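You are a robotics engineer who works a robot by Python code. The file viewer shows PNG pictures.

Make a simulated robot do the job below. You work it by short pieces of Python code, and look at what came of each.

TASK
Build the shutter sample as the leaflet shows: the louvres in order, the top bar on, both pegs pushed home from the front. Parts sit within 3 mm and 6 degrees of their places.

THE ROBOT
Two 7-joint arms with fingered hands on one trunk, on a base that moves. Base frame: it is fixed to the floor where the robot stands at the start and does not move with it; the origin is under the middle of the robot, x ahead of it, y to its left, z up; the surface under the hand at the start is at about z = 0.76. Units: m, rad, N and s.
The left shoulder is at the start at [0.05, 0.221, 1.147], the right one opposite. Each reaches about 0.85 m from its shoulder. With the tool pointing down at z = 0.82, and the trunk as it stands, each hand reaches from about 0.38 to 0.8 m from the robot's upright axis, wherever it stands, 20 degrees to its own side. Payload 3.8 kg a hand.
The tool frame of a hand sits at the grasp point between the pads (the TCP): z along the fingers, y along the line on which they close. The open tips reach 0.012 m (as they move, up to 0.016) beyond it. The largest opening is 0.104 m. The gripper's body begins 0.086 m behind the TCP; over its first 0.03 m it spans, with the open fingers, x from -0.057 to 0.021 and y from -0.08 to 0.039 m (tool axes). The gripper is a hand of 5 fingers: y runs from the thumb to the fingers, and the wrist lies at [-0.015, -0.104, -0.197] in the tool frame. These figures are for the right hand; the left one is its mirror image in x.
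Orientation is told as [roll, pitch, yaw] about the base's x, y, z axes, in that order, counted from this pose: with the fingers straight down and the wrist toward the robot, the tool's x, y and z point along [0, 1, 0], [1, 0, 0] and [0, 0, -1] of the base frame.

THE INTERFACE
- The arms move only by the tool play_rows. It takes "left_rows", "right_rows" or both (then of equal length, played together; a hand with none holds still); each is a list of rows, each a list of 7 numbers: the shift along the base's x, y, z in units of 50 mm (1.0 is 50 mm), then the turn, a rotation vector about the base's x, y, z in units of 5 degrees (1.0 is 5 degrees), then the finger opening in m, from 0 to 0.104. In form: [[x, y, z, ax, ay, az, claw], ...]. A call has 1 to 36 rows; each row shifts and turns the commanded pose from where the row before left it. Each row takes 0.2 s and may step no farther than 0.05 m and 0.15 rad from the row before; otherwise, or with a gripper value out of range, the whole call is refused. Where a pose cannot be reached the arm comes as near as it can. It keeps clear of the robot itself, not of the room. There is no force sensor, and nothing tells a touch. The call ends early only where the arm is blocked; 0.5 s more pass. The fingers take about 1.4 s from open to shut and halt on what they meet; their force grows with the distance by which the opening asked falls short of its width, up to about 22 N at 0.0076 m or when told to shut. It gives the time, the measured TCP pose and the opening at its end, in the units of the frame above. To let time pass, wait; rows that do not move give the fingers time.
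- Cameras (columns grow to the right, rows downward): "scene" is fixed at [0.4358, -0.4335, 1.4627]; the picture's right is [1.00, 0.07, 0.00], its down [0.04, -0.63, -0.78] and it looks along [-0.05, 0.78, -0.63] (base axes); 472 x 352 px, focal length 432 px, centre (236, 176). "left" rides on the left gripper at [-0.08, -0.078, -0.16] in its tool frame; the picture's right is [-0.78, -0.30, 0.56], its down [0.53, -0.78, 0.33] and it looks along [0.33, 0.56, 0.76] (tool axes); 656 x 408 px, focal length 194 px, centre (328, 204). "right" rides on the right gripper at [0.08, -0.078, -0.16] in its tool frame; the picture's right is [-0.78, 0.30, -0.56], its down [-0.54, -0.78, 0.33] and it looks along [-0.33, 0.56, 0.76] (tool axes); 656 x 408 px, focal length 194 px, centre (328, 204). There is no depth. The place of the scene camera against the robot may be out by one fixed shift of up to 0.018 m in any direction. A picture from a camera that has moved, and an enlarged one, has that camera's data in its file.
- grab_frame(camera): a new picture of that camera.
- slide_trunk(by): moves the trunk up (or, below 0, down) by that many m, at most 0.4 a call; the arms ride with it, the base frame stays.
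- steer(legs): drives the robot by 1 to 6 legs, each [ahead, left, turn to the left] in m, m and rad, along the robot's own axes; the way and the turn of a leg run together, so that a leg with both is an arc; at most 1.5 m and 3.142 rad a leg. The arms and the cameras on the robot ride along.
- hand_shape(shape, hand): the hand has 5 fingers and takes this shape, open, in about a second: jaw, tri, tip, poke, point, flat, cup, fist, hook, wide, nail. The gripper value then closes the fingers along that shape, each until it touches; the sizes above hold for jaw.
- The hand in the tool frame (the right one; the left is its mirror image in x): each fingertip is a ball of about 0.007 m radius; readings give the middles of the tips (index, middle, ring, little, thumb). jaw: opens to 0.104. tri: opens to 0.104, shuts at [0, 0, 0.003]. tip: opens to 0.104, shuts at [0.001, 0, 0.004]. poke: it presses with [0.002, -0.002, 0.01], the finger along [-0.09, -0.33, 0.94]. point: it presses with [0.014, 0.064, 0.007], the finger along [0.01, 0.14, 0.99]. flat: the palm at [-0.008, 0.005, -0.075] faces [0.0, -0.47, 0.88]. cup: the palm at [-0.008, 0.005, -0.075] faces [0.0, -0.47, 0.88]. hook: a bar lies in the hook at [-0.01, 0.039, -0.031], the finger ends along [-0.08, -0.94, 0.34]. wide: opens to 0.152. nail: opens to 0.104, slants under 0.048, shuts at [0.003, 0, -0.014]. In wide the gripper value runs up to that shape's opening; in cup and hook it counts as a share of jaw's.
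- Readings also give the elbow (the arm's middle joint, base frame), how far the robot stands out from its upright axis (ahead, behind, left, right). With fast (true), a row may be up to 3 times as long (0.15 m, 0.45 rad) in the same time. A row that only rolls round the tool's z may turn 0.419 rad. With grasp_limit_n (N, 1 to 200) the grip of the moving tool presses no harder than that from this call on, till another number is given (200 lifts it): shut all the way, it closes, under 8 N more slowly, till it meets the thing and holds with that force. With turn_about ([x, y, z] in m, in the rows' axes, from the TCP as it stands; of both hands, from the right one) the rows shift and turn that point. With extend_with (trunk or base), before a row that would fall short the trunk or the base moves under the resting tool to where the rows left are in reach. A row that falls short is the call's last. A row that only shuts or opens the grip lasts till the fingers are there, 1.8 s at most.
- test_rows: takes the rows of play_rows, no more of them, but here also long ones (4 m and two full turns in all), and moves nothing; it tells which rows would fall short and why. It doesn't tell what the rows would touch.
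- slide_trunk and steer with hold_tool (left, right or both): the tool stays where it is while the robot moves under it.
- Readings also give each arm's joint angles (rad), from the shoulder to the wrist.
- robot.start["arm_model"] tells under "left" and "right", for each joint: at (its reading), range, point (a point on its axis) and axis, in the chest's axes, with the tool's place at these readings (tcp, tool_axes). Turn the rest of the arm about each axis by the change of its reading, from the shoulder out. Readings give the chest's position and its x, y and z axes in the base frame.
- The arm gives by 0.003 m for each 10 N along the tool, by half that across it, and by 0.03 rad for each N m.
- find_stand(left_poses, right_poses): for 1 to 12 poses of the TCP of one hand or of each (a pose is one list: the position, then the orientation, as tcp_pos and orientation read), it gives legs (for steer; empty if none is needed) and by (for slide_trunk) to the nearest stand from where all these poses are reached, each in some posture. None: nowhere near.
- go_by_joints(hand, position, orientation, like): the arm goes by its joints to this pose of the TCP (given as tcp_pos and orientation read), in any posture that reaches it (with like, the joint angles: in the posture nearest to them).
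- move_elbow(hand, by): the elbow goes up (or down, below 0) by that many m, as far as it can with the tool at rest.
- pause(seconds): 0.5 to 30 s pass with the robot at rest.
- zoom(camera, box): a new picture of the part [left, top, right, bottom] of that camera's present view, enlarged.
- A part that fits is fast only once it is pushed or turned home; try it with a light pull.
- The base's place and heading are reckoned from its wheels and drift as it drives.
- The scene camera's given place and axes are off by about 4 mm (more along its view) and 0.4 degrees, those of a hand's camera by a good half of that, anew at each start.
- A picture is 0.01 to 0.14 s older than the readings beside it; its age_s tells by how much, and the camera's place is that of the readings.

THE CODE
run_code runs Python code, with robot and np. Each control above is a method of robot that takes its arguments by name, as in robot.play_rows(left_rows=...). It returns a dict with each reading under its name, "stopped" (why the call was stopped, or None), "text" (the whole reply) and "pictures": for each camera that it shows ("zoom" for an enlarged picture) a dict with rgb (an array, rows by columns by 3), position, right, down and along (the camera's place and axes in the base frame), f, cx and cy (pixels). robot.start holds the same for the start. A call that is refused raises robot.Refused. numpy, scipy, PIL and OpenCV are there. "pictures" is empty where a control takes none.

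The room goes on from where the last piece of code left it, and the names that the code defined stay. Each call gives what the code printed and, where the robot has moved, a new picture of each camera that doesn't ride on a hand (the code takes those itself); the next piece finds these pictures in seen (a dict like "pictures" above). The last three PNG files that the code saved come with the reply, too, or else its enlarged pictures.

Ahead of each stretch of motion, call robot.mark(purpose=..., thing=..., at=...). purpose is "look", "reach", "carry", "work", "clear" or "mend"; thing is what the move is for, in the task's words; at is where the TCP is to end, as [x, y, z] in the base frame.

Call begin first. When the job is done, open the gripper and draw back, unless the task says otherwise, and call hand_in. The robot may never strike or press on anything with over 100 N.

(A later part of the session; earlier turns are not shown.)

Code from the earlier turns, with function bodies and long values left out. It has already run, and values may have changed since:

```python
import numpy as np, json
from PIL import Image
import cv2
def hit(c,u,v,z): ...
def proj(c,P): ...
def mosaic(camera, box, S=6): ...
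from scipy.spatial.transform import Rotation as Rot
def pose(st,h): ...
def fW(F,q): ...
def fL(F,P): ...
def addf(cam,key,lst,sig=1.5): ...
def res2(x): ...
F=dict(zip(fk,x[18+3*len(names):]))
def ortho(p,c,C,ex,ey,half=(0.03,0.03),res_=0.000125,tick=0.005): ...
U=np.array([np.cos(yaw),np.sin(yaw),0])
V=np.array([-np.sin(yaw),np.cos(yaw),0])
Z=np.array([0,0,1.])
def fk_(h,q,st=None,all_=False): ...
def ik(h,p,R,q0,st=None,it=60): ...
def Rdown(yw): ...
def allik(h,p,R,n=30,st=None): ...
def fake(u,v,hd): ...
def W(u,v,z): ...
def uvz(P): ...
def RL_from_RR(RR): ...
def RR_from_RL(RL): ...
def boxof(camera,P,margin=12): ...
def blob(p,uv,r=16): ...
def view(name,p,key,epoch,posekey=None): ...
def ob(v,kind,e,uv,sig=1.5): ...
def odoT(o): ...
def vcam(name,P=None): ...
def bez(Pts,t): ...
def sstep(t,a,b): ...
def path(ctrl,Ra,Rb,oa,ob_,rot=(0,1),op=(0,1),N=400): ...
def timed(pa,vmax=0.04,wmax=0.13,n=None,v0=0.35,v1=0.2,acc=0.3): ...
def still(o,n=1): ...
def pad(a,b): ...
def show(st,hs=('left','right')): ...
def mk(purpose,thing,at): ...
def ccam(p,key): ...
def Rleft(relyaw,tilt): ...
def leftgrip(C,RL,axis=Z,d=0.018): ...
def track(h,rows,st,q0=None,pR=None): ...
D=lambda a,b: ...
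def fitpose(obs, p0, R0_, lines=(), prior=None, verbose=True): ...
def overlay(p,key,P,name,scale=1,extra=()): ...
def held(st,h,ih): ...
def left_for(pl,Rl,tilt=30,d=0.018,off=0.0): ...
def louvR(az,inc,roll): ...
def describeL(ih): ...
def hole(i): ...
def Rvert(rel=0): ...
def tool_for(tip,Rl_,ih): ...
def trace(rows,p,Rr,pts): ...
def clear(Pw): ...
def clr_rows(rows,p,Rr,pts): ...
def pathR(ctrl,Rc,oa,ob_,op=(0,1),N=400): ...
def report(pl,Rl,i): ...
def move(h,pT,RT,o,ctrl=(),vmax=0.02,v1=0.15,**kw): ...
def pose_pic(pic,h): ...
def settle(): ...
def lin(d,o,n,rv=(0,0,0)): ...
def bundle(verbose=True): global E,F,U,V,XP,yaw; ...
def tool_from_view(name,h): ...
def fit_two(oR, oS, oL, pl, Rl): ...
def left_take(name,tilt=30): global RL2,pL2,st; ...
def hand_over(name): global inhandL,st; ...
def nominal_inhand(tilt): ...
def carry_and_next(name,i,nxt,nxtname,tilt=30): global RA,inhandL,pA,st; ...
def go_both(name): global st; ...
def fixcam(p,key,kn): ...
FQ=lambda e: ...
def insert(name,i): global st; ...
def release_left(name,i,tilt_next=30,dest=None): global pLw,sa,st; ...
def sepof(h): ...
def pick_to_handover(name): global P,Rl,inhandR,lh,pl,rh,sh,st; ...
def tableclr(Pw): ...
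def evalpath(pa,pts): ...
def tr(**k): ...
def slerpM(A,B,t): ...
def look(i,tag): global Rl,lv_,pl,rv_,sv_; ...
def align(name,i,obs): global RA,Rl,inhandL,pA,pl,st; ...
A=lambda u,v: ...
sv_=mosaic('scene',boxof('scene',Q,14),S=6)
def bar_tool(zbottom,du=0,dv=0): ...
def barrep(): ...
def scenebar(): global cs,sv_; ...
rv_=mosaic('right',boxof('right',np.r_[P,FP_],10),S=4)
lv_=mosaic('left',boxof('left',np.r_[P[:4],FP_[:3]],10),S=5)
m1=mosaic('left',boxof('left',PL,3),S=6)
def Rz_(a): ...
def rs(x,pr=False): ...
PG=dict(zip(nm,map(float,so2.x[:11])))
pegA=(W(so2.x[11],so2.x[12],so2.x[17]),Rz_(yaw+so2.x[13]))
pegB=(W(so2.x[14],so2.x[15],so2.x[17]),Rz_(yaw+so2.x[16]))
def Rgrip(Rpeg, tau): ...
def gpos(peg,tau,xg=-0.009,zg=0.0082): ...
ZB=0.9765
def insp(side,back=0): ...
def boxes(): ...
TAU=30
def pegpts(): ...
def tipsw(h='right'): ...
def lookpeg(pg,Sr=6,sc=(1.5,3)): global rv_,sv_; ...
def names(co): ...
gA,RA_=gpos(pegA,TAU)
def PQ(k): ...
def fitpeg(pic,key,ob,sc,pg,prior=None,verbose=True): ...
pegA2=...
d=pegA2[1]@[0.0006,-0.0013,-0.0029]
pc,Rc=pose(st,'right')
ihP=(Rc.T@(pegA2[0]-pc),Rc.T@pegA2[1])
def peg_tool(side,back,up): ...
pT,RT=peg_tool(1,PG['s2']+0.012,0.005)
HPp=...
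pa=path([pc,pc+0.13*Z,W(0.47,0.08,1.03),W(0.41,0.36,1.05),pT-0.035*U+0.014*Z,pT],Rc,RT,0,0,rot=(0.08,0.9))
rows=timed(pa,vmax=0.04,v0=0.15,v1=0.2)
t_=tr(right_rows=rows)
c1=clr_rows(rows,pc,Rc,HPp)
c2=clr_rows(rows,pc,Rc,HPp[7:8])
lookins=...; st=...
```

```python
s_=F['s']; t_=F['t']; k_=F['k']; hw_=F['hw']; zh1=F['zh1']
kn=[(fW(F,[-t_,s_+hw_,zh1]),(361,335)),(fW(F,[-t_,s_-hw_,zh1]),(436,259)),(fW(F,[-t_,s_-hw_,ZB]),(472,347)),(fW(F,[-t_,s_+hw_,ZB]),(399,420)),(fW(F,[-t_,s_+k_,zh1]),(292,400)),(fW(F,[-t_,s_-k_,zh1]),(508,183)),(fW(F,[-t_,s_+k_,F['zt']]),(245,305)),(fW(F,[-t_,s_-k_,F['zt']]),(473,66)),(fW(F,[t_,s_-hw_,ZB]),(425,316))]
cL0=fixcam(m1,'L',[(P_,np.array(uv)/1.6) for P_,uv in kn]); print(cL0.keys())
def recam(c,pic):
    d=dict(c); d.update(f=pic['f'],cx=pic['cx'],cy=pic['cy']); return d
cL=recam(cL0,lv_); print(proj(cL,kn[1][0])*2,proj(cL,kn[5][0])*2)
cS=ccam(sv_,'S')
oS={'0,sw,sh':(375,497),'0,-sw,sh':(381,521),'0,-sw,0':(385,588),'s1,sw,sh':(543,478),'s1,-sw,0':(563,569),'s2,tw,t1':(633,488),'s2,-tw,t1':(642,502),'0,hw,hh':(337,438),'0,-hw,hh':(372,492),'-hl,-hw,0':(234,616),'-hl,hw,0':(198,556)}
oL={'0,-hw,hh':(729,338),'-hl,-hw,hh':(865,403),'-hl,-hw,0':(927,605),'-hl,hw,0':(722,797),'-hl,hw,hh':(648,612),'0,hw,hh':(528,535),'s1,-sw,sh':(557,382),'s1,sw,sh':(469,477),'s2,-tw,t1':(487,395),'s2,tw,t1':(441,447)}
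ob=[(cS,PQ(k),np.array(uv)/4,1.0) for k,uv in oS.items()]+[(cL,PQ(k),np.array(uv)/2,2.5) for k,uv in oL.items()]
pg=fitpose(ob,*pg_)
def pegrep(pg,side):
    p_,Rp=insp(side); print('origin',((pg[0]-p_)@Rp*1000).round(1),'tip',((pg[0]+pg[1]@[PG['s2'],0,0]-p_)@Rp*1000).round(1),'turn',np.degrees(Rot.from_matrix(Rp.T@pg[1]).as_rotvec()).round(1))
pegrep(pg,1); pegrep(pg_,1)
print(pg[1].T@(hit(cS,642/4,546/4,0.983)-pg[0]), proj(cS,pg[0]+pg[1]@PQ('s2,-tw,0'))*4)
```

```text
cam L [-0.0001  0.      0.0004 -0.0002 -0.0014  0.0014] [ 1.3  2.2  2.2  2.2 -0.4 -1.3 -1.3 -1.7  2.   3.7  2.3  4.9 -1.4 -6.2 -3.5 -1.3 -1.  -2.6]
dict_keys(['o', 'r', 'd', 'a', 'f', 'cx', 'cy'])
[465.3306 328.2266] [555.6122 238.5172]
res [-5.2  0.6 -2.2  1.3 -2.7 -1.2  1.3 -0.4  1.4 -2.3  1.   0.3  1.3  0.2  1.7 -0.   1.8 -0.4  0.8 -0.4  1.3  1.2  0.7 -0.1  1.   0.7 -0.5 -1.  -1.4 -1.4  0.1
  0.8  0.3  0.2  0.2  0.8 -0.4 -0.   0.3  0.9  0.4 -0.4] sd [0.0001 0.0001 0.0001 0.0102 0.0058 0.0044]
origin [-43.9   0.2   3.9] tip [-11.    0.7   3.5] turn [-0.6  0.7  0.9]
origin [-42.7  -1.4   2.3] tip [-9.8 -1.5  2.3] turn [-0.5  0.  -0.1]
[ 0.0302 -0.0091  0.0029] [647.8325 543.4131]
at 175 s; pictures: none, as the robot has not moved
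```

```python
pc,Rc=pose(st,'right')
mk('work','peg',pc+0.044*U-0.0033*Z)
rows=lin(0.003*U-0.0005*V-0.0022*Z,0,1,rv=-0.01*Z)+lin(0.004*U-0.0010*Z,0,1)+lin(0.012*U,0,3)
st=robot.play_rows(right_rows=rows)
print(st['stopped'],[l for l in st['text'].split('\n') if 'reach' in l],uvz(pose(st,'right')[0]),st['right_opening'],st['right_fingertips'])
lookins(1)
```

```text
None [] [0.5047 0.5273 0.9864] 0.0127 [[0.0016, 0.0121, 0.0035], [-0.0078, -0.0037, -0.0565], [-0.0252, -0.0048, -0.0638], [-0.037, -0.006, -0.069], [0.0005, -0.0145, 0.0028]]
(414, 402, 3) (174, 228, 3)
at 176 s; pictures: scene, a.png, b.png, c.png
```

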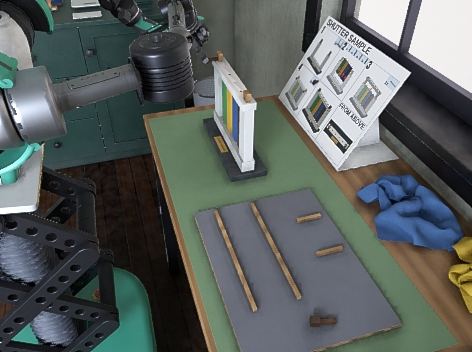

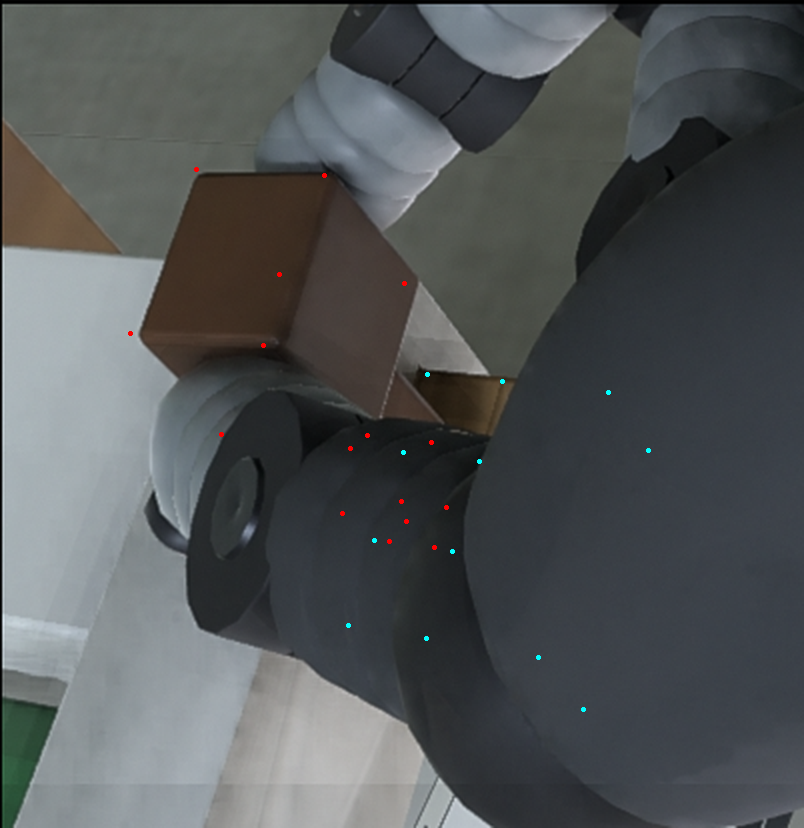

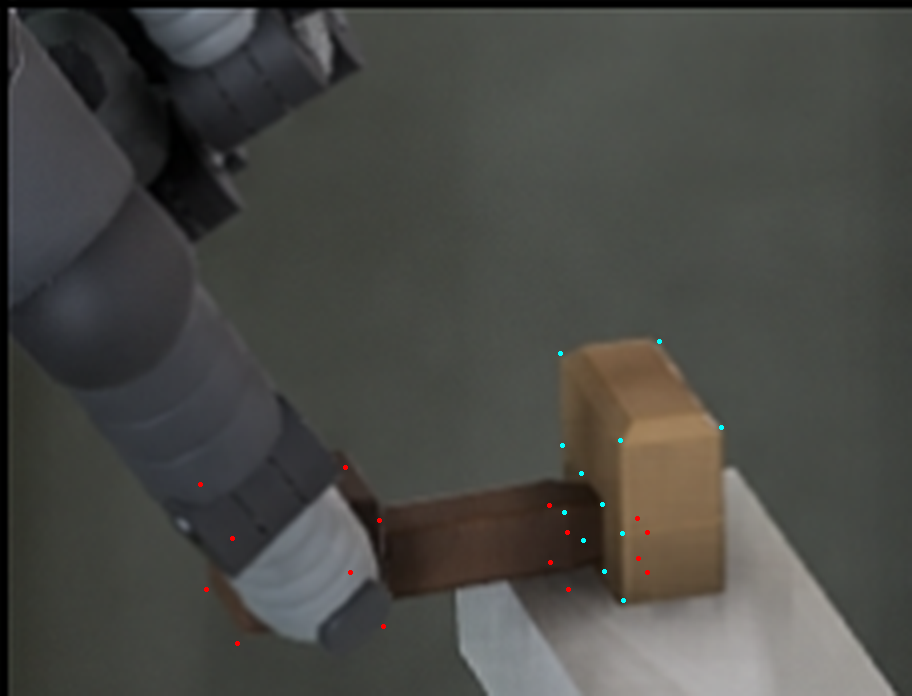

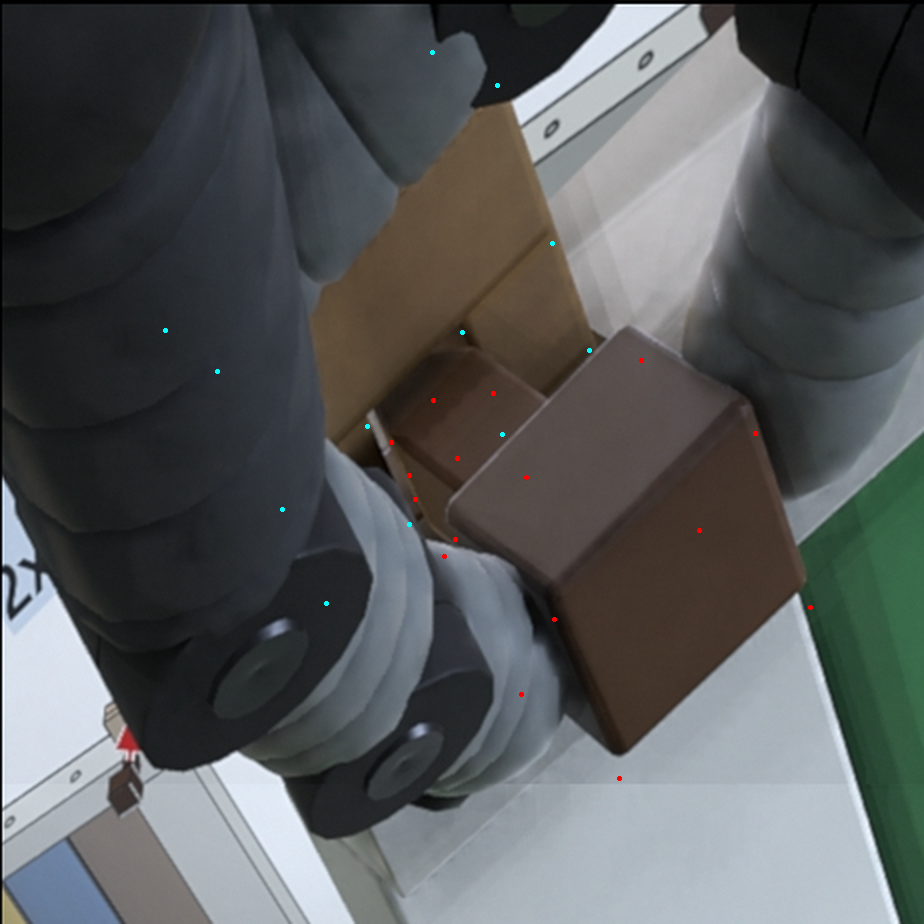

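```python
def fit2(oS,oL,side,init):
    cS=ccam(sv_,'S'); ob=[(cS,PQ(k),np.array(uv)/4,1.0) for k,uv in oS.items()]
    if oL: cL=recam(cL0,lv_); ob+=[(cL,PQ(k),np.array(uv)/2,2.5) for k,uv in oL.items()]
    pg=fitpose(ob,*init); pegrep(pg,side); return pg
pg=fit2({'0,-sw,0':(395,597),'s1,sw,sh':(552,480),'0,hw,hh':(343,450),'0,-hw,hh':(380,505),'-hl,-hw,0':(243,631),'-hl,hw,0':(206,572)},{'0,-hw,hh':(629,325),'-hl,-hw,hh':(752,400),'-hl,-hw,0':(807,581),'-hl,hw,0':(620,757),'-hl,hw,hh':(553,592),'0,hw,hh':(446,507),'s1,-sw,sh':(474,347),'s1,sw,sh':(390,440)},1,pg_)
pegrep(pg_,1)
```

```text
res [-3.4 -0.7 -0.1 -0.3  0.9 -0.1  0.5 -0.6  0.6  0.1  1.4  1.4  0.7 -0.1  0.5  0.5 -0.2 -0.6 -1.  -0.8  0.   0.3 -0.1  0.2  0.1  1.1 -0.  -0.5] sd [0.0002 0.0001 0.0001 0.0116 0.0078 0.0067]
origin [-26.3   0.2   0.3] tip [6.6 0.4 1.6] turn [-0.4 -2.2  0.3]
origin [-27.    0.2  -1.8] tip [ 5.8 -0.1 -1.8] turn [-0.5  0.1 -0.5]
at 176 s; pictures: none, as the robot has not moved
```

```python
rows=lin(0.003*U+0.0005*Z,0,1)+lin(0.016*U,0,3)+lin(0.003*U,0,1)
st=robot.play_rows(right_rows=rows)
print(st['stopped'],[l for l in st['text'].split('\n') if 'reach' in l],uvz(pose(st,'right')[0]),st['right_opening'],st['right_fingertips'])
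lookins(1)
```

```text
None [] [0.5265 0.527  0.9882] 0.0127 [[0.0016, 0.0121, 0.0035], [-0.0078, -0.0037, -0.0565], [-0.0252, -0.0048, -0.0638], [-0.037, -0.006, -0.069], [0.0005, -0.0145, 0.0028]]
(366, 354, 3) (168, 204, 3)
at 177 s; pictures: scene, a.png, b.png, c.png
```

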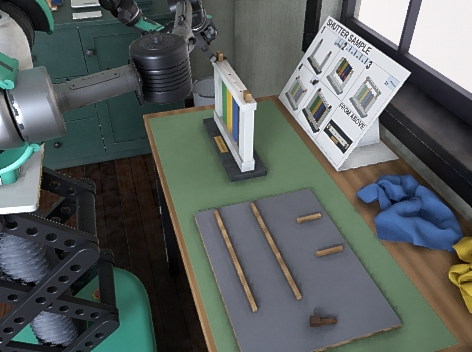

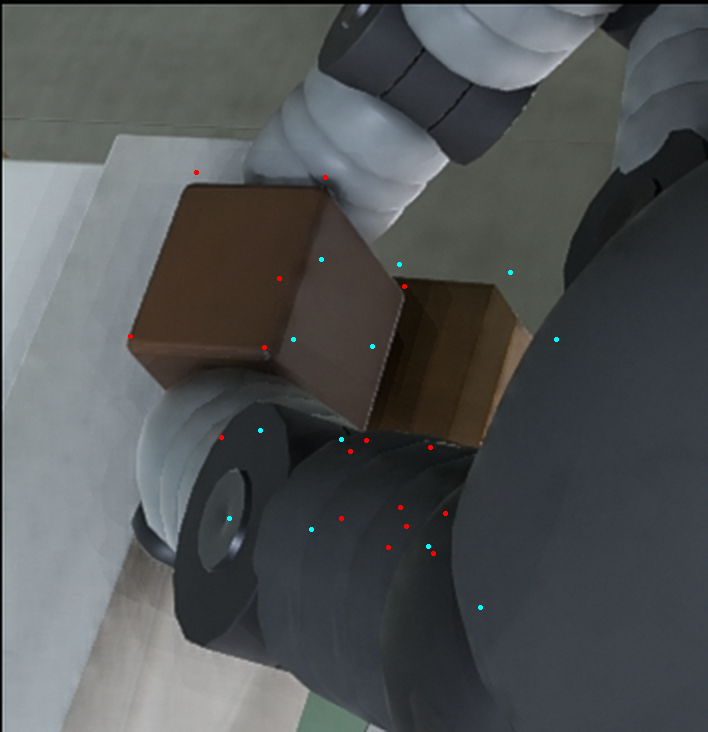

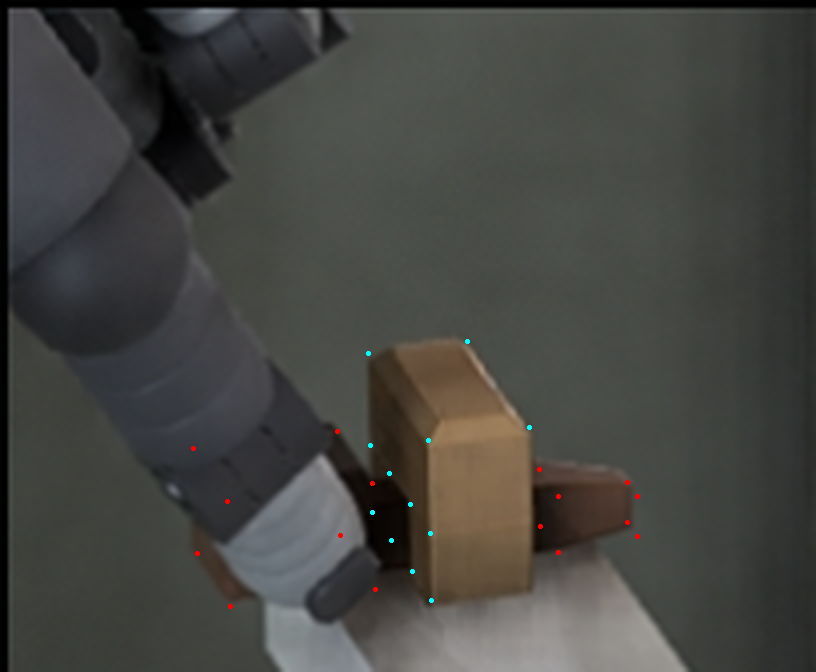

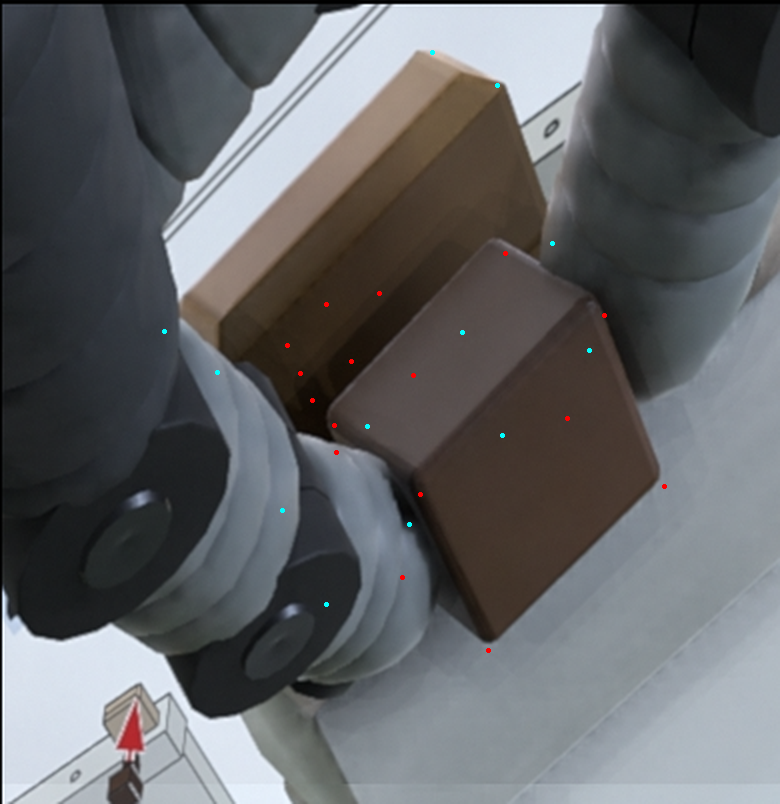

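```python
pg=fit2({'s2,tw,t1':(622,470),'s2,-tw,t1':(631,485),'s2,-tw,0':(631,528),'0,hw,hh':(332,423),'-hl,-hw,0':(226,602),'-hl,hw,0':(191,545)},{'0,-hw,hh':(496,237),'-hl,-hw,hh':(595,296),'-hl,-hw,0':(662,477),'-hl,hw,0':(491,643),'-hl,hw,hh':(414,477),'0,hw,hh':(326,414)},1,pg_)
gap=-((pg[0]-insp(1)[0])@U); print(gap)
assert 0.003<gap<0.008
st=robot.play_rows(right_rows=lin((gap+0.0015)*U,0,3)+still(0,1))
print(st['stopped'],[l for l in st['text'].split('\n') if 'reach' in l],uvz(pose(st,'right')[0]),st['right_opening'],st['right_fingertips'])
lookins(1)
```

```text
res [-0.2  0.5  0.1  0.2  0.2 -0.6  0.  -0.4  0.3 -1.4  0.3 -0.4  0.5  0.8  1.2  0.6 -0.  -1.  -1.  -0.7  0.6  0.9  0.3  0.3] sd [0.0002 0.0002 0.0002 0.0132 0.0096 0.0129]
origin [-5.7  0.4  1.1] tip [27.2  0.5  0.9] turn [-0.5  0.3  0.2]
0.005712292698581788
None [] [0.5322 0.5267 0.9889] 0.0128 [[0.0016, 0.0121, 0.0035], [-0.0078, -0.0037, -0.0565], [-0.0252, -0.0052, -0.0632], [-0.037, -0.006, -0.069], [0.0005, -0.0145, 0.0028]]
(348, 342, 3) (162, 204, 3)
at 179 s; pictures: scene, a.png, b.png, c.png
```

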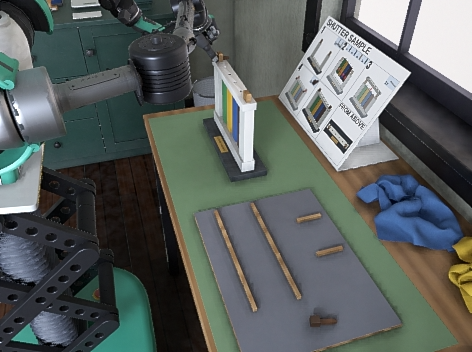

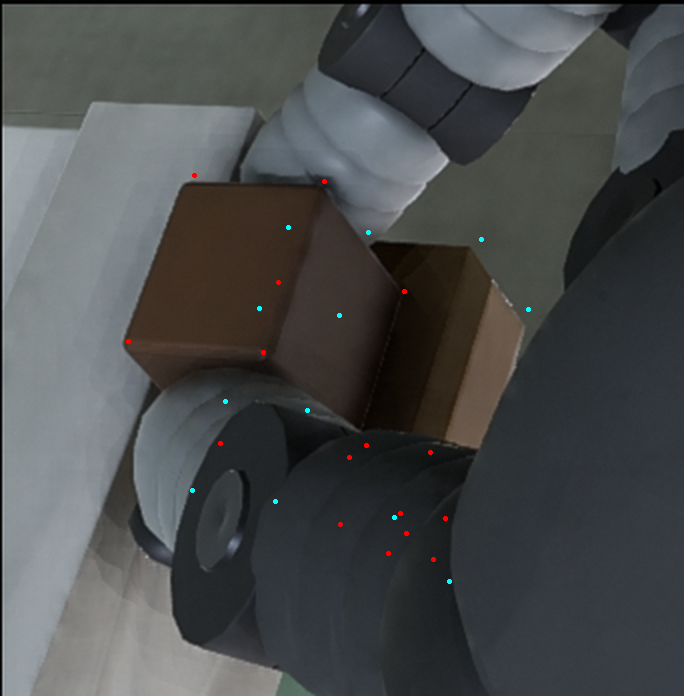

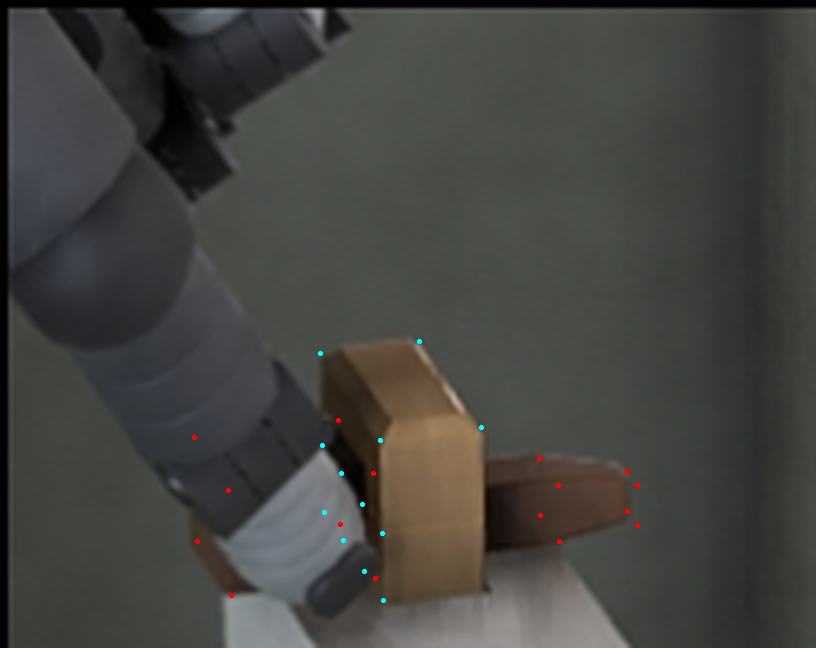

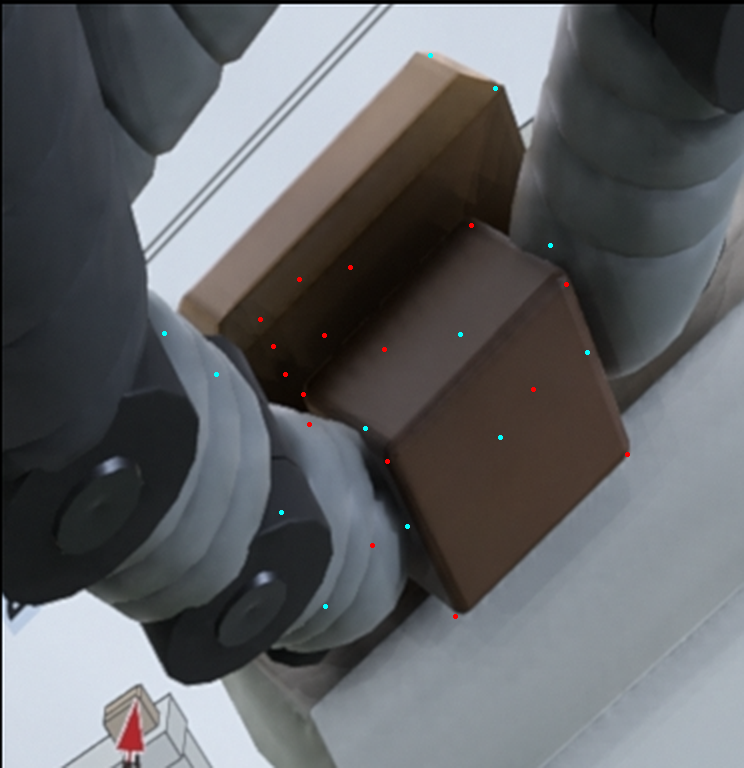

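```python
pg=fit2({'s2,tw,t1':(620,463),'s2,-tw,t1':(630,479),'s2,-tw,0':(630,522),'-hl,-hw,0':(224,596),'-hl,hw,0':(190,535)},{'0,-hw,hh':(475,219),'-hl,-hw,hh':(566,272),'-hl,-hw,0':(631,451),'-hl,hw,0':(463,615),'-hl,hw,hh':(388,452),'0,hw,hh':(301,395)},1,pg_)
def boost(pic,name,sc=2,g=0.5):
    a=(np.asarray(pic['rgb'])/255.)**g; Image.fromarray((a*255).astype(np.uint8)).resize((int(a.shape[1]*sc),int(a.shape[0]*sc)),Image.LANCZOS).save(name)
C_=insp(1)[0]+0.012*Z
for cam_,n in (('left','a.png'),('right','b.png')):
    b=boxof(cam_,[C_],18); z=robot.zoom(camera=cam_,box=b)['pictures']['zoom']; boost(z,n,2,0.55)
```

```text
res [-0.3  0.8 -0.2  0.3 -0.2 -0.5  0.5 -1.1  0.1  0.6 -0.8  0.3  0.9  0.8 -0.  -0.5 -1.  -0.5  0.4  0.5  0.4 -0.8] sd [0.0002 0.0003 0.0002 0.0134 0.0098 0.013 ]
origin [-0.3  0.2  1.1] tip [32.6  0.4  1. ] turn [-0.   0.2  0.3]
at 179 s; pictures: a.png, b.png
```

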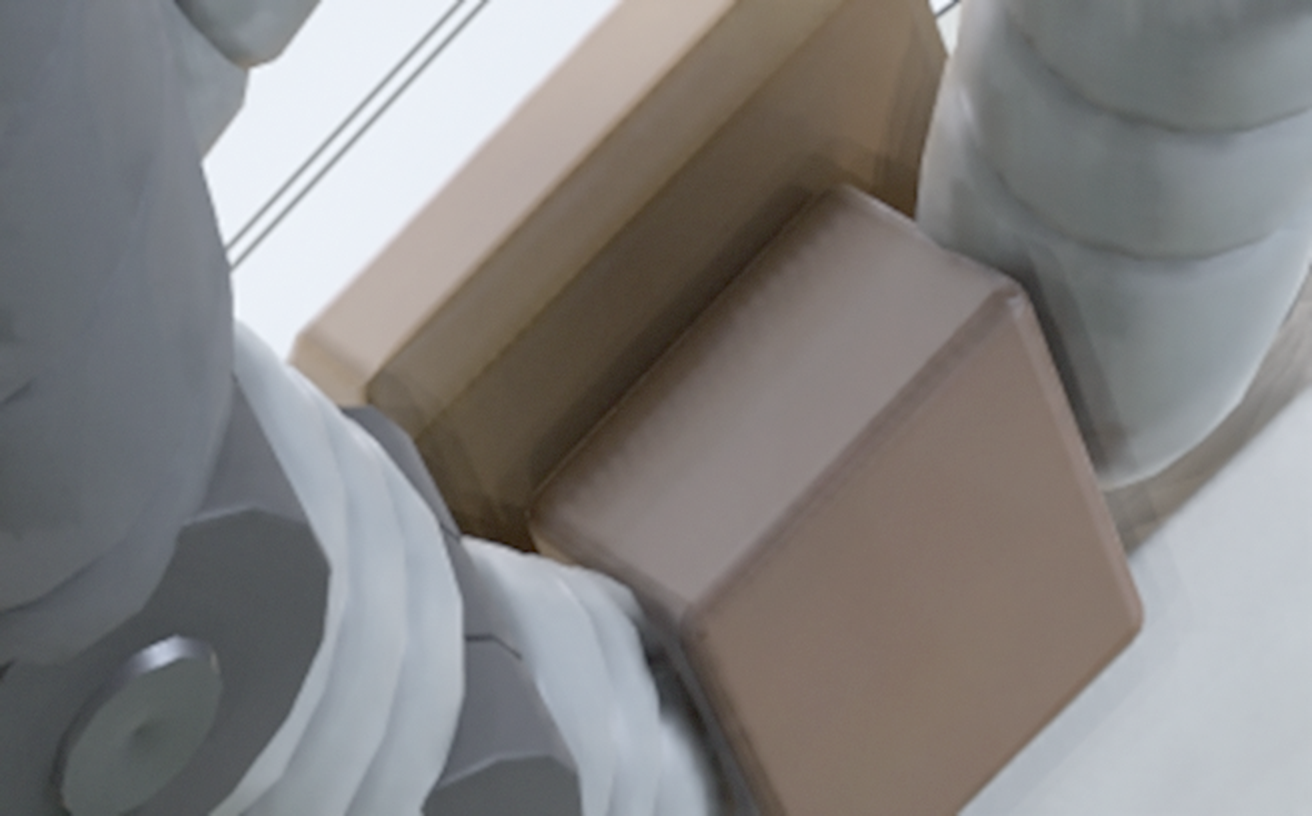

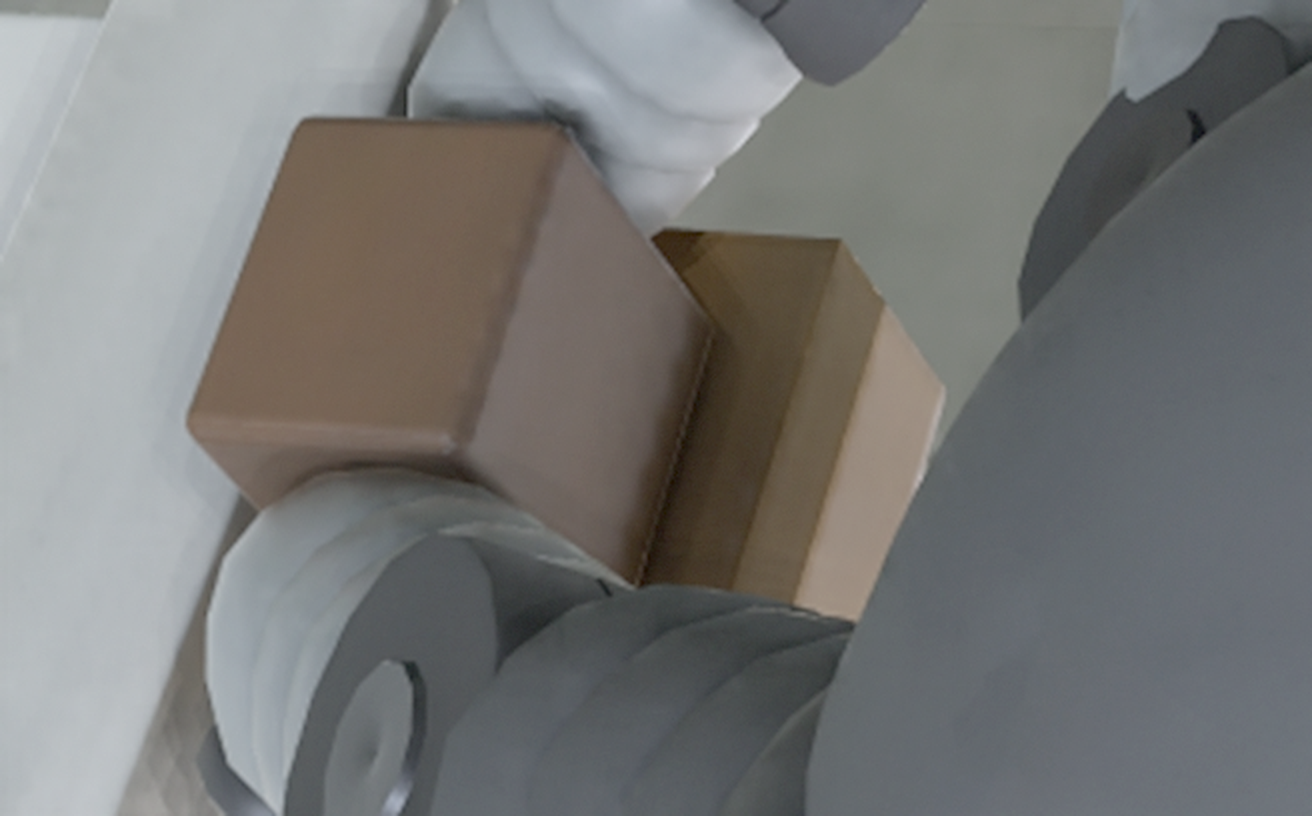

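```python
def snap(side):
    C_=insp(side)[0]+0.008*U+0.008*Z
    b=BOXS.setdefault(side,boxof('scene',[C_],1)); b=[b[0]-20,b[1]-14,b[0]+22,b[1]+18]
    return robot.zoom(camera='scene',box=b)['pictures']['zoom']
BOXS={}
z0=snap(1)
st=robot.play_rows(right_rows=lin(0.0025*U-0.0004*Z,0,2)+still(0,1),grasp_limit_n=16)
print(st['stopped'],uvz(pose(st,'right')[0]),st['right_opening'],st['right_fingertips'])
z1=snap(1)
def pair(a,b,name='a.png',sc=1.6):
    im=np.hstack([a['rgb'],b['rgb']]); Image.fromarray(im.astype(np.uint8)).resize((int(im.shape[1]*sc),int(im.shape[0]*sc)),Image.LANCZOS).save(name)
pair(z0,z1)
def shift(a,b,P,half=14):
    c=ccam(a,'S'); uv=proj(c,P); x,y=int(uv[0]),int(uv[1]); A=cv2.cvtColor(np.asarray(a['rgb']).astype(np.uint8),cv2.COLOR_RGB2GRAY).astype(np.float32); B=cv2.cvtColor(np.asarray(b['rgb']).astype(np.uint8),cv2.COLOR_RGB2GRAY).astype(np.float32)
    m=cv2.matchTemplate(B[y-half-12:y+half+12,x-half-25:x+half+25],A[y-half:y+half,x-half:x+half],cv2.TM_CCOEFF_NORMED); j,i=np.unravel_index(m.argmax(),m.shape)
    sub=lambda v:0.5*(v[0]-v[2])/(v[0]-2*v[1]+v[2]) if len(v)==3 else 0
    s=np.linalg.norm(proj(c,P+0.001*U)-uv)
    return round(float((i+sub(m[j,max(i-1,0):i+2])-25)/s),2),round(float((j+sub(m[max(j-1,0):j+2,i])-12)/s),2),round(float(m.max()),2)
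print('tip',shift(z0,z1,insp(1)[0]+0.031*U+0.004*Z),'tenon',shift(z0,z1,fW(F,[0.003,F['s'],0.997])))
```

```text
None [0.5347 0.5272 0.9894] 0.0114 [[0.0018, 0.0109, 0.0034], [-0.0083, -0.0034, -0.0586], [-0.0249, -0.0044, -0.0656], [-0.037, -0.0063, -0.07], [0.0014, -0.0132, 0.0034]]
tip (2.53, -0.08, 0.84) tenon (2.34, -0.31, 0.96)
at 180 s; pictures: scene, a.png
```

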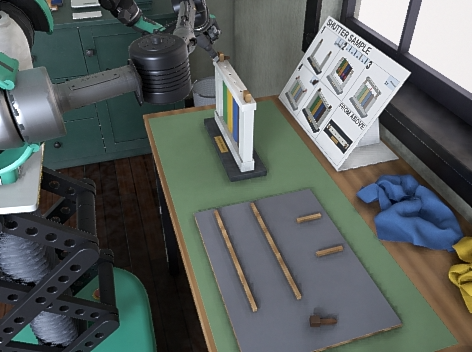

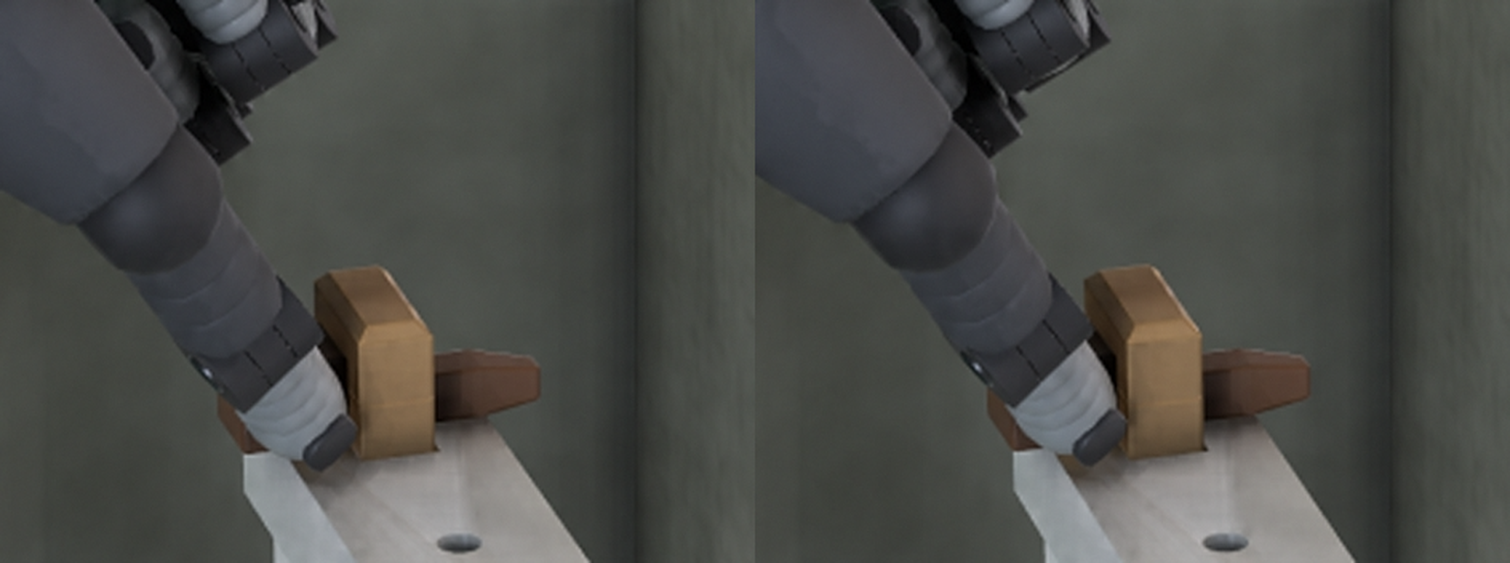

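```python
BPl=np.array([fW(F,[a,b,F['zb']]) for a in(-0.049,0.049) for b in(-0.15,0.15)]+[fW(F,[a,-F['l'],F['zr']]) for a in(-F['c'],F['c'])]+[fW(F,[a,-F['s']+b,F['zt']]) for a in(-F['t'],F['t']) for b in(-F['k'],F['k'])]+[fW(F,[a,F['s']+b,F['zt']]) for a in(-F['t'],F['t']) for b in(-F['k'],F['k'])])
sf=mosaic('scene',boxof('scene',BPl,10),S=6); overlay(sf,'S',[],'a.png',1.6,extra=BPl); print(sf['rgb'].shape)
```

```text
(882, 510, 3)
at 180 s; pictures: a.png
```

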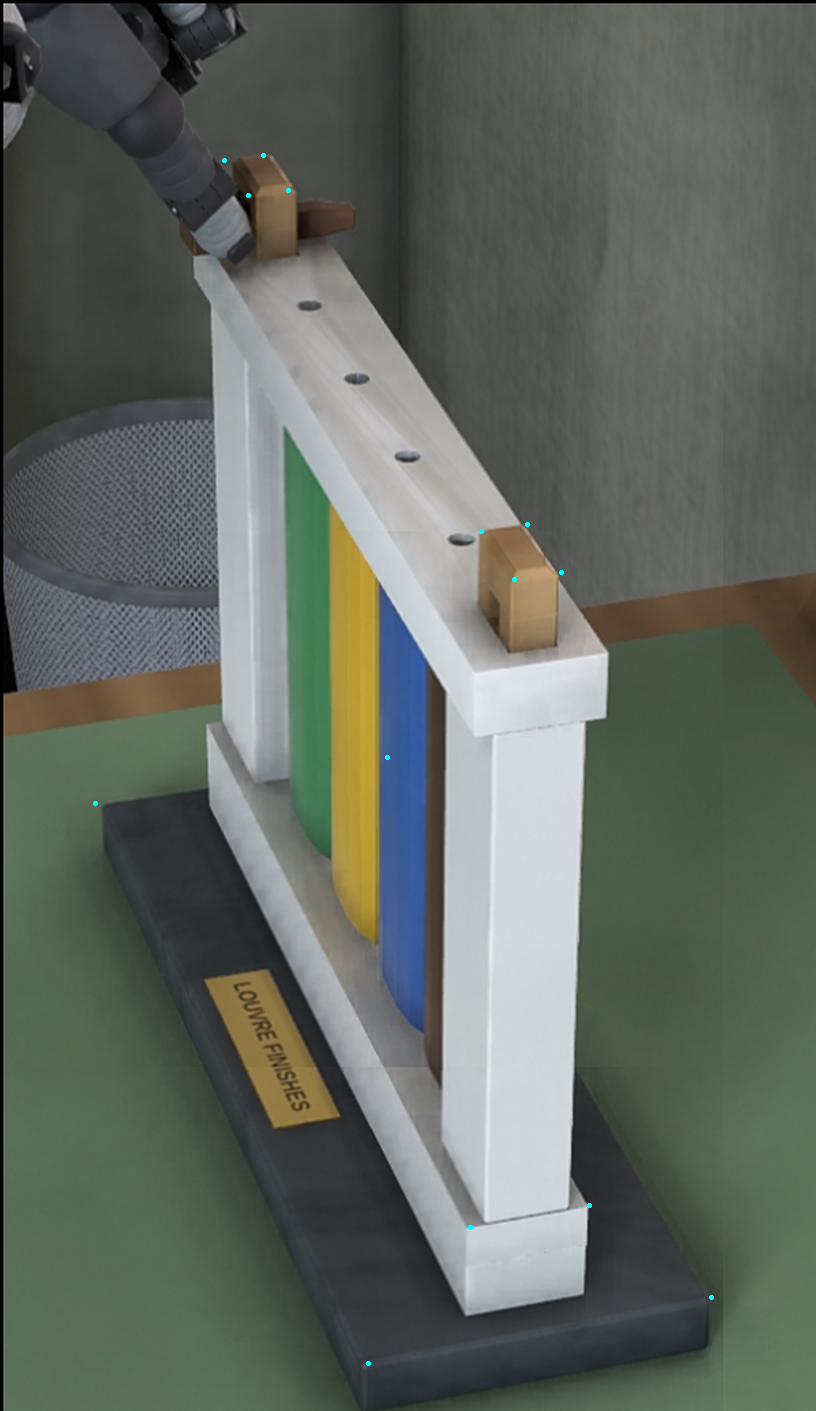

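```python
mk('work','peg',pose(st,'right')[0]-0.003*U)
st=robot.play_rows(right_rows=lin(-0.001*U,0,1)+still(0,1)+lin(-0.0022*U,0,2),grasp_limit_n=2)
print(st['stopped'],uvz(pose(st,'right')[0]),st['right_opening'],st['right_fingertips'])
z2=snap(1); pair(z1,z2)
print('tip',shift(z1,z2,insp(1)[0]+0.033*U+0.004*Z),'tenon',shift(z1,z2,fW(F,[0.005,F['s'],0.997])),'thumb',shift(z1,z2,pose(st,'right')[0]-0.02*V+0.005*Z-0.005*U))
```

```text
None [0.5344 0.5271 0.9893] 0.0092 [[0.0005, 0.0123, 0.0051], [-0.0087, -0.0039, -0.0547], [-0.0256, -0.0065, -0.0618], [-0.0361, -0.0072, -0.0684], [-0.0001, -0.0155, 0.0039]]
tip (-0.27, -0.8, 0.78) tenon (0.24, -0.22, 0.97) thumb (-0.23, 0.52, 0.99)
at 181 s; pictures: scene, a.png
```

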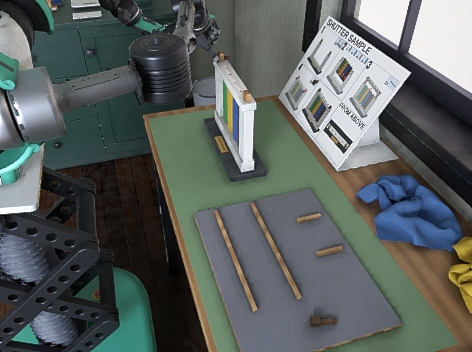

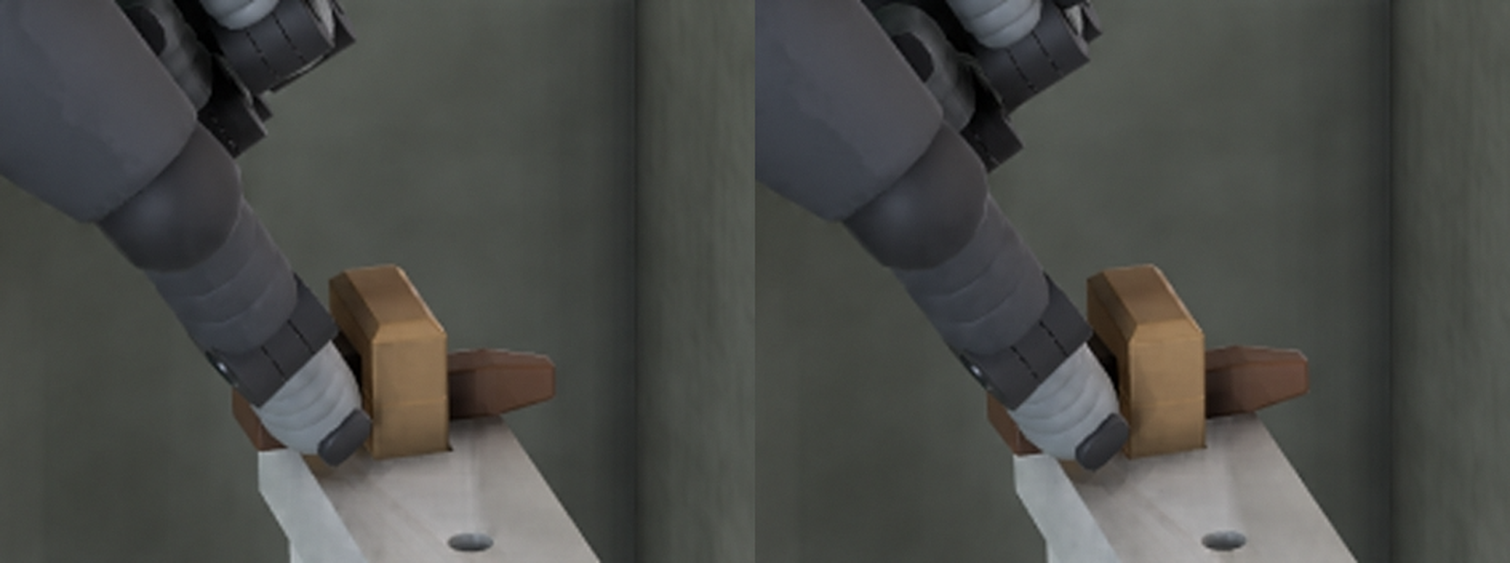

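```python
mk('work','peg',pose(st,'right')[0]+0.001*U)
st=robot.play_rows(right_rows=lin(0.0028*U,0,2)+still(0,1),grasp_limit_n=3)
print(st['stopped'],uvz(pose(st,'right')[0]),st['right_opening'],st['right_fingertips'])
z3=snap(1); pair(z1,z3)
print('tip',shift(z1,z3,insp(1)[0]+0.033*U+0.004*Z),'tenon',shift(z1,z3,fW(F,[0.005,F['s'],0.997])),'thumb',shift(z1,z3,pose(st,'right')[0]-0.02*V+0.005*Z-0.005*U))
```

```text
None [0.5352 0.5271 0.9892] 0.0089 [[-0.0004, 0.0123, 0.0052], [-0.0087, -0.0044, -0.0536], [-0.0247, -0.0057, -0.0598], [-0.037, -0.0075, -0.066], [-0.0001, -0.0155, 0.0039]]
tip (0.38, 0.26, 0.92) tenon (0.25, -0.23, 0.96) thumb (0.59, 0.36, 0.99)
at 182 s; pictures: scene, a.png
```

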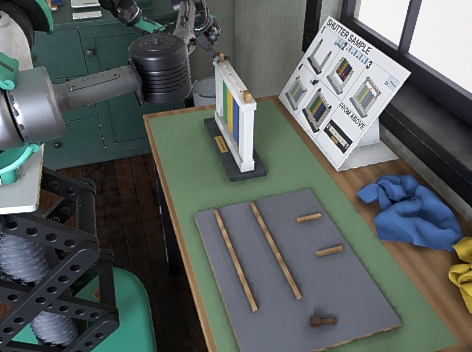

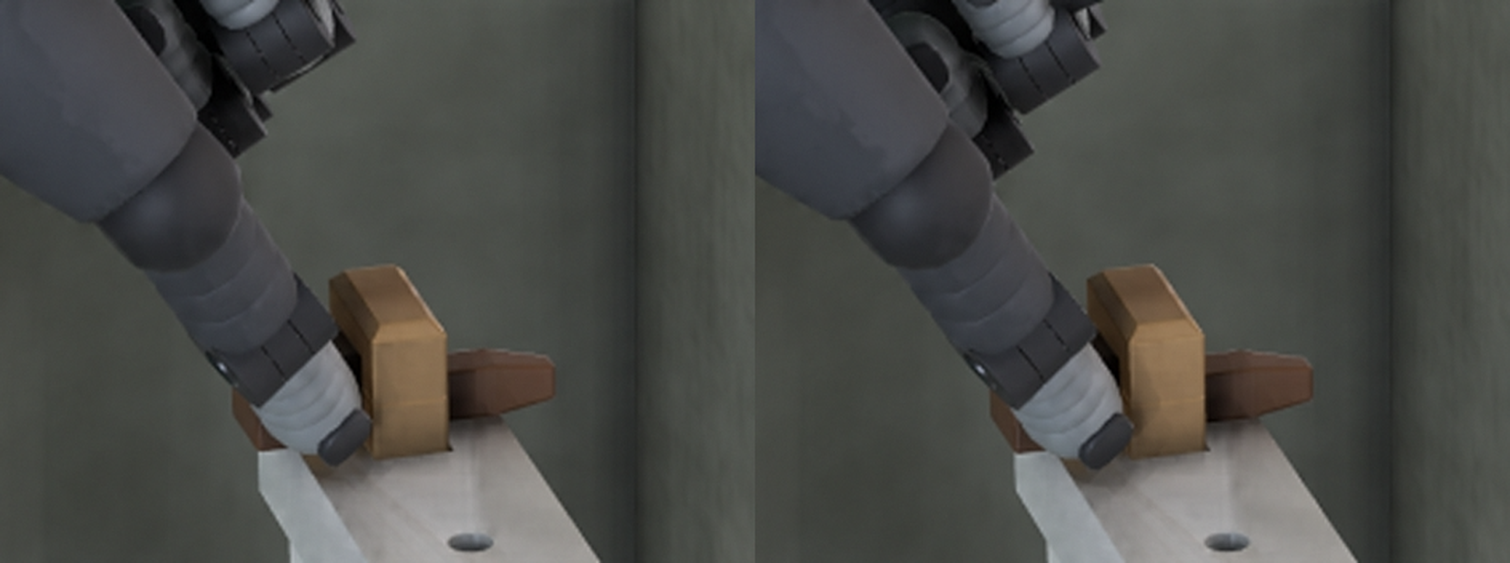

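```python
pc,Rc=pose(st,'right')
gB,RB_=gpos(pegB,TAU,xg=-0.0095)
hovB=gB+0.016*Z+0.0007*RB_[:,1]
pa=path([pc,pc-0.05*U+0.05*Z,W(0.44,0.36,1.07),W(0.47,0.0,1.02),hovB+0.12*Z,hovB],Rc,RB_,0.032,0.032,rot=(0.15,0.85))
rowsB=timed(pa,vmax=0.045,v0=0.2,v1=0.2)
print(len(rowsB),tr(right_rows=rowsB)); HPo=HPp[:11].copy(); HPo[0,1]=0.03; HPo[1,1]=-0.03
print(clr_rows(rowsB,pc,Rc,HPo)); print(track('right',rowsB,st).round(2)[::3])
Pq=[W(0.416,-0.262,0.77),W(0.36,-0.221,0.77),W(0.524,-0.183,0.77),W(0.329,-0.3,0.76),W(0.329,-0.5,0.76)]
ims=[]
for cam_,key in (('right','R'),('left','L')):
    ims.append(np.array(overlay(robot.start['pictures'][cam_],key,Pq,None,1.2)))
Image.fromarray(np.hstack(ims)).save('a.png')
```

```text
21 every row is in reach
[ 12  23  39  60  70  74  74  69  69  78 104 139 177 217 255 286 318 350 378 396 395]
[[ 1.77 -0.12 -1.56  1.24  1.3  -0.84 -0.3 ]
 [ 1.84  0.24 -1.53  1.73  1.26 -0.93 -0.12]
 [ 1.84  0.68 -1.52  2.07  1.31 -0.93 -0.18]
 [ 1.79  1.11 -1.52  2.21  1.46 -0.86 -0.47]
 [ 1.7   1.43 -1.54  2.15  1.69 -0.79 -0.92]
 [ 1.61  1.55 -1.6   1.9   1.98 -0.74 -1.41]
 [ 1.48  1.45 -1.69  1.52  2.35 -0.7  -1.93]]
at 182 s; pictures: scene, a.png
```

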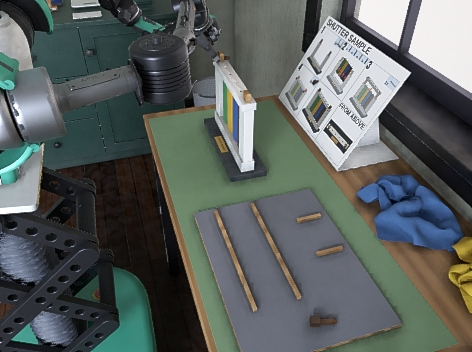

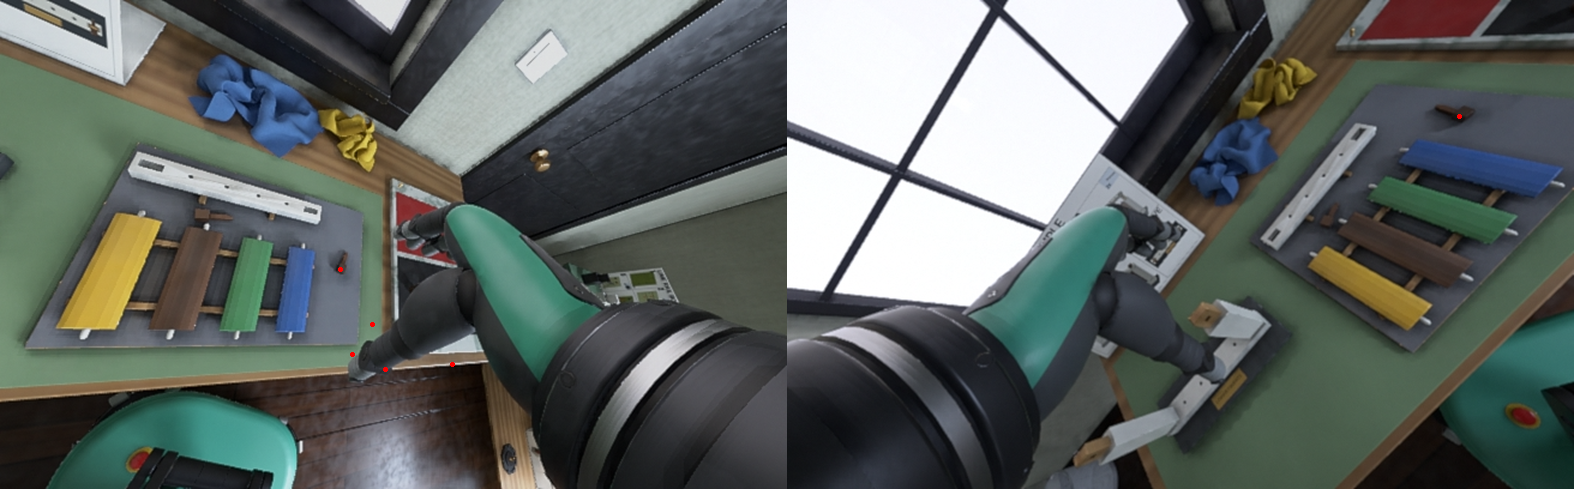

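```python
mk('clear','peg',pc)
st=robot.play_rows(right_rows=still(0.032,1),grasp_limit_n=8)
print(st['right_opening'],st['right_fingertips'])
z4=snap(1); print('tip',shift(z3,z4,insp(1)[0]+0.033*U+0.004*Z),'tenon',shift(z3,z4,fW(F,[0.005,F['s'],0.997])))
if st['right_opening']>0.028:
    mk('reach','peg',gB)
    st=robot.play_rows(right_rows=rowsB)
    print(st['stopped'],[l for l in st['text'].split('\n') if 'reach' in l],uvz(pose(st,'right')[0]),uvz(hovB),st['right_opening'],st['right_fingertips'],st['right_joint angles'])
    print(np.degrees(Rot.from_matrix(pose(st,'right')[1].T@RB_).as_rotvec()),(tipsw()-pegB[0])@pegB[1])
    lookpeg(pegB,sc=(1.5,2.5))
    z5=snap(1); pair(z4,z5,'c.png')
```

```text
0.0312 [[0.0001, 0.023, 0.0043], [-0.0084, -0.004, -0.0477], [-0.0249, -0.0071, -0.0553], [-0.0364, -0.0078, -0.0629], [-0.0015, -0.0239, 0.0025]]
tip (-0.35, 0.07, 0.91) tenon (0.01, 0.0, 0.97)
None [] [ 0.527  -0.1838  0.7964] [ 0.5229 -0.182   0.796 ] 0.0312 [[0.0001, 0.023, 0.0043], [-0.0084, -0.004, -0.0477], [-0.0249, -0.0071, -0.0553], [-0.0364, -0.0078, -0.0629], [0.0004, -0.0243, 0.0031]] [1.375, 1.375, -1.684, 1.395, 2.466, -0.668, -2.082]
[-0.3271 -0.1493  0.006 ] [[-0.0042  0.023   0.0247]
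 [-0.0052 -0.0243  0.0258]]
(510, 480, 3) (288, 318, 3)
at 189 s; pictures: scene, a.png, b.png, c.png
```

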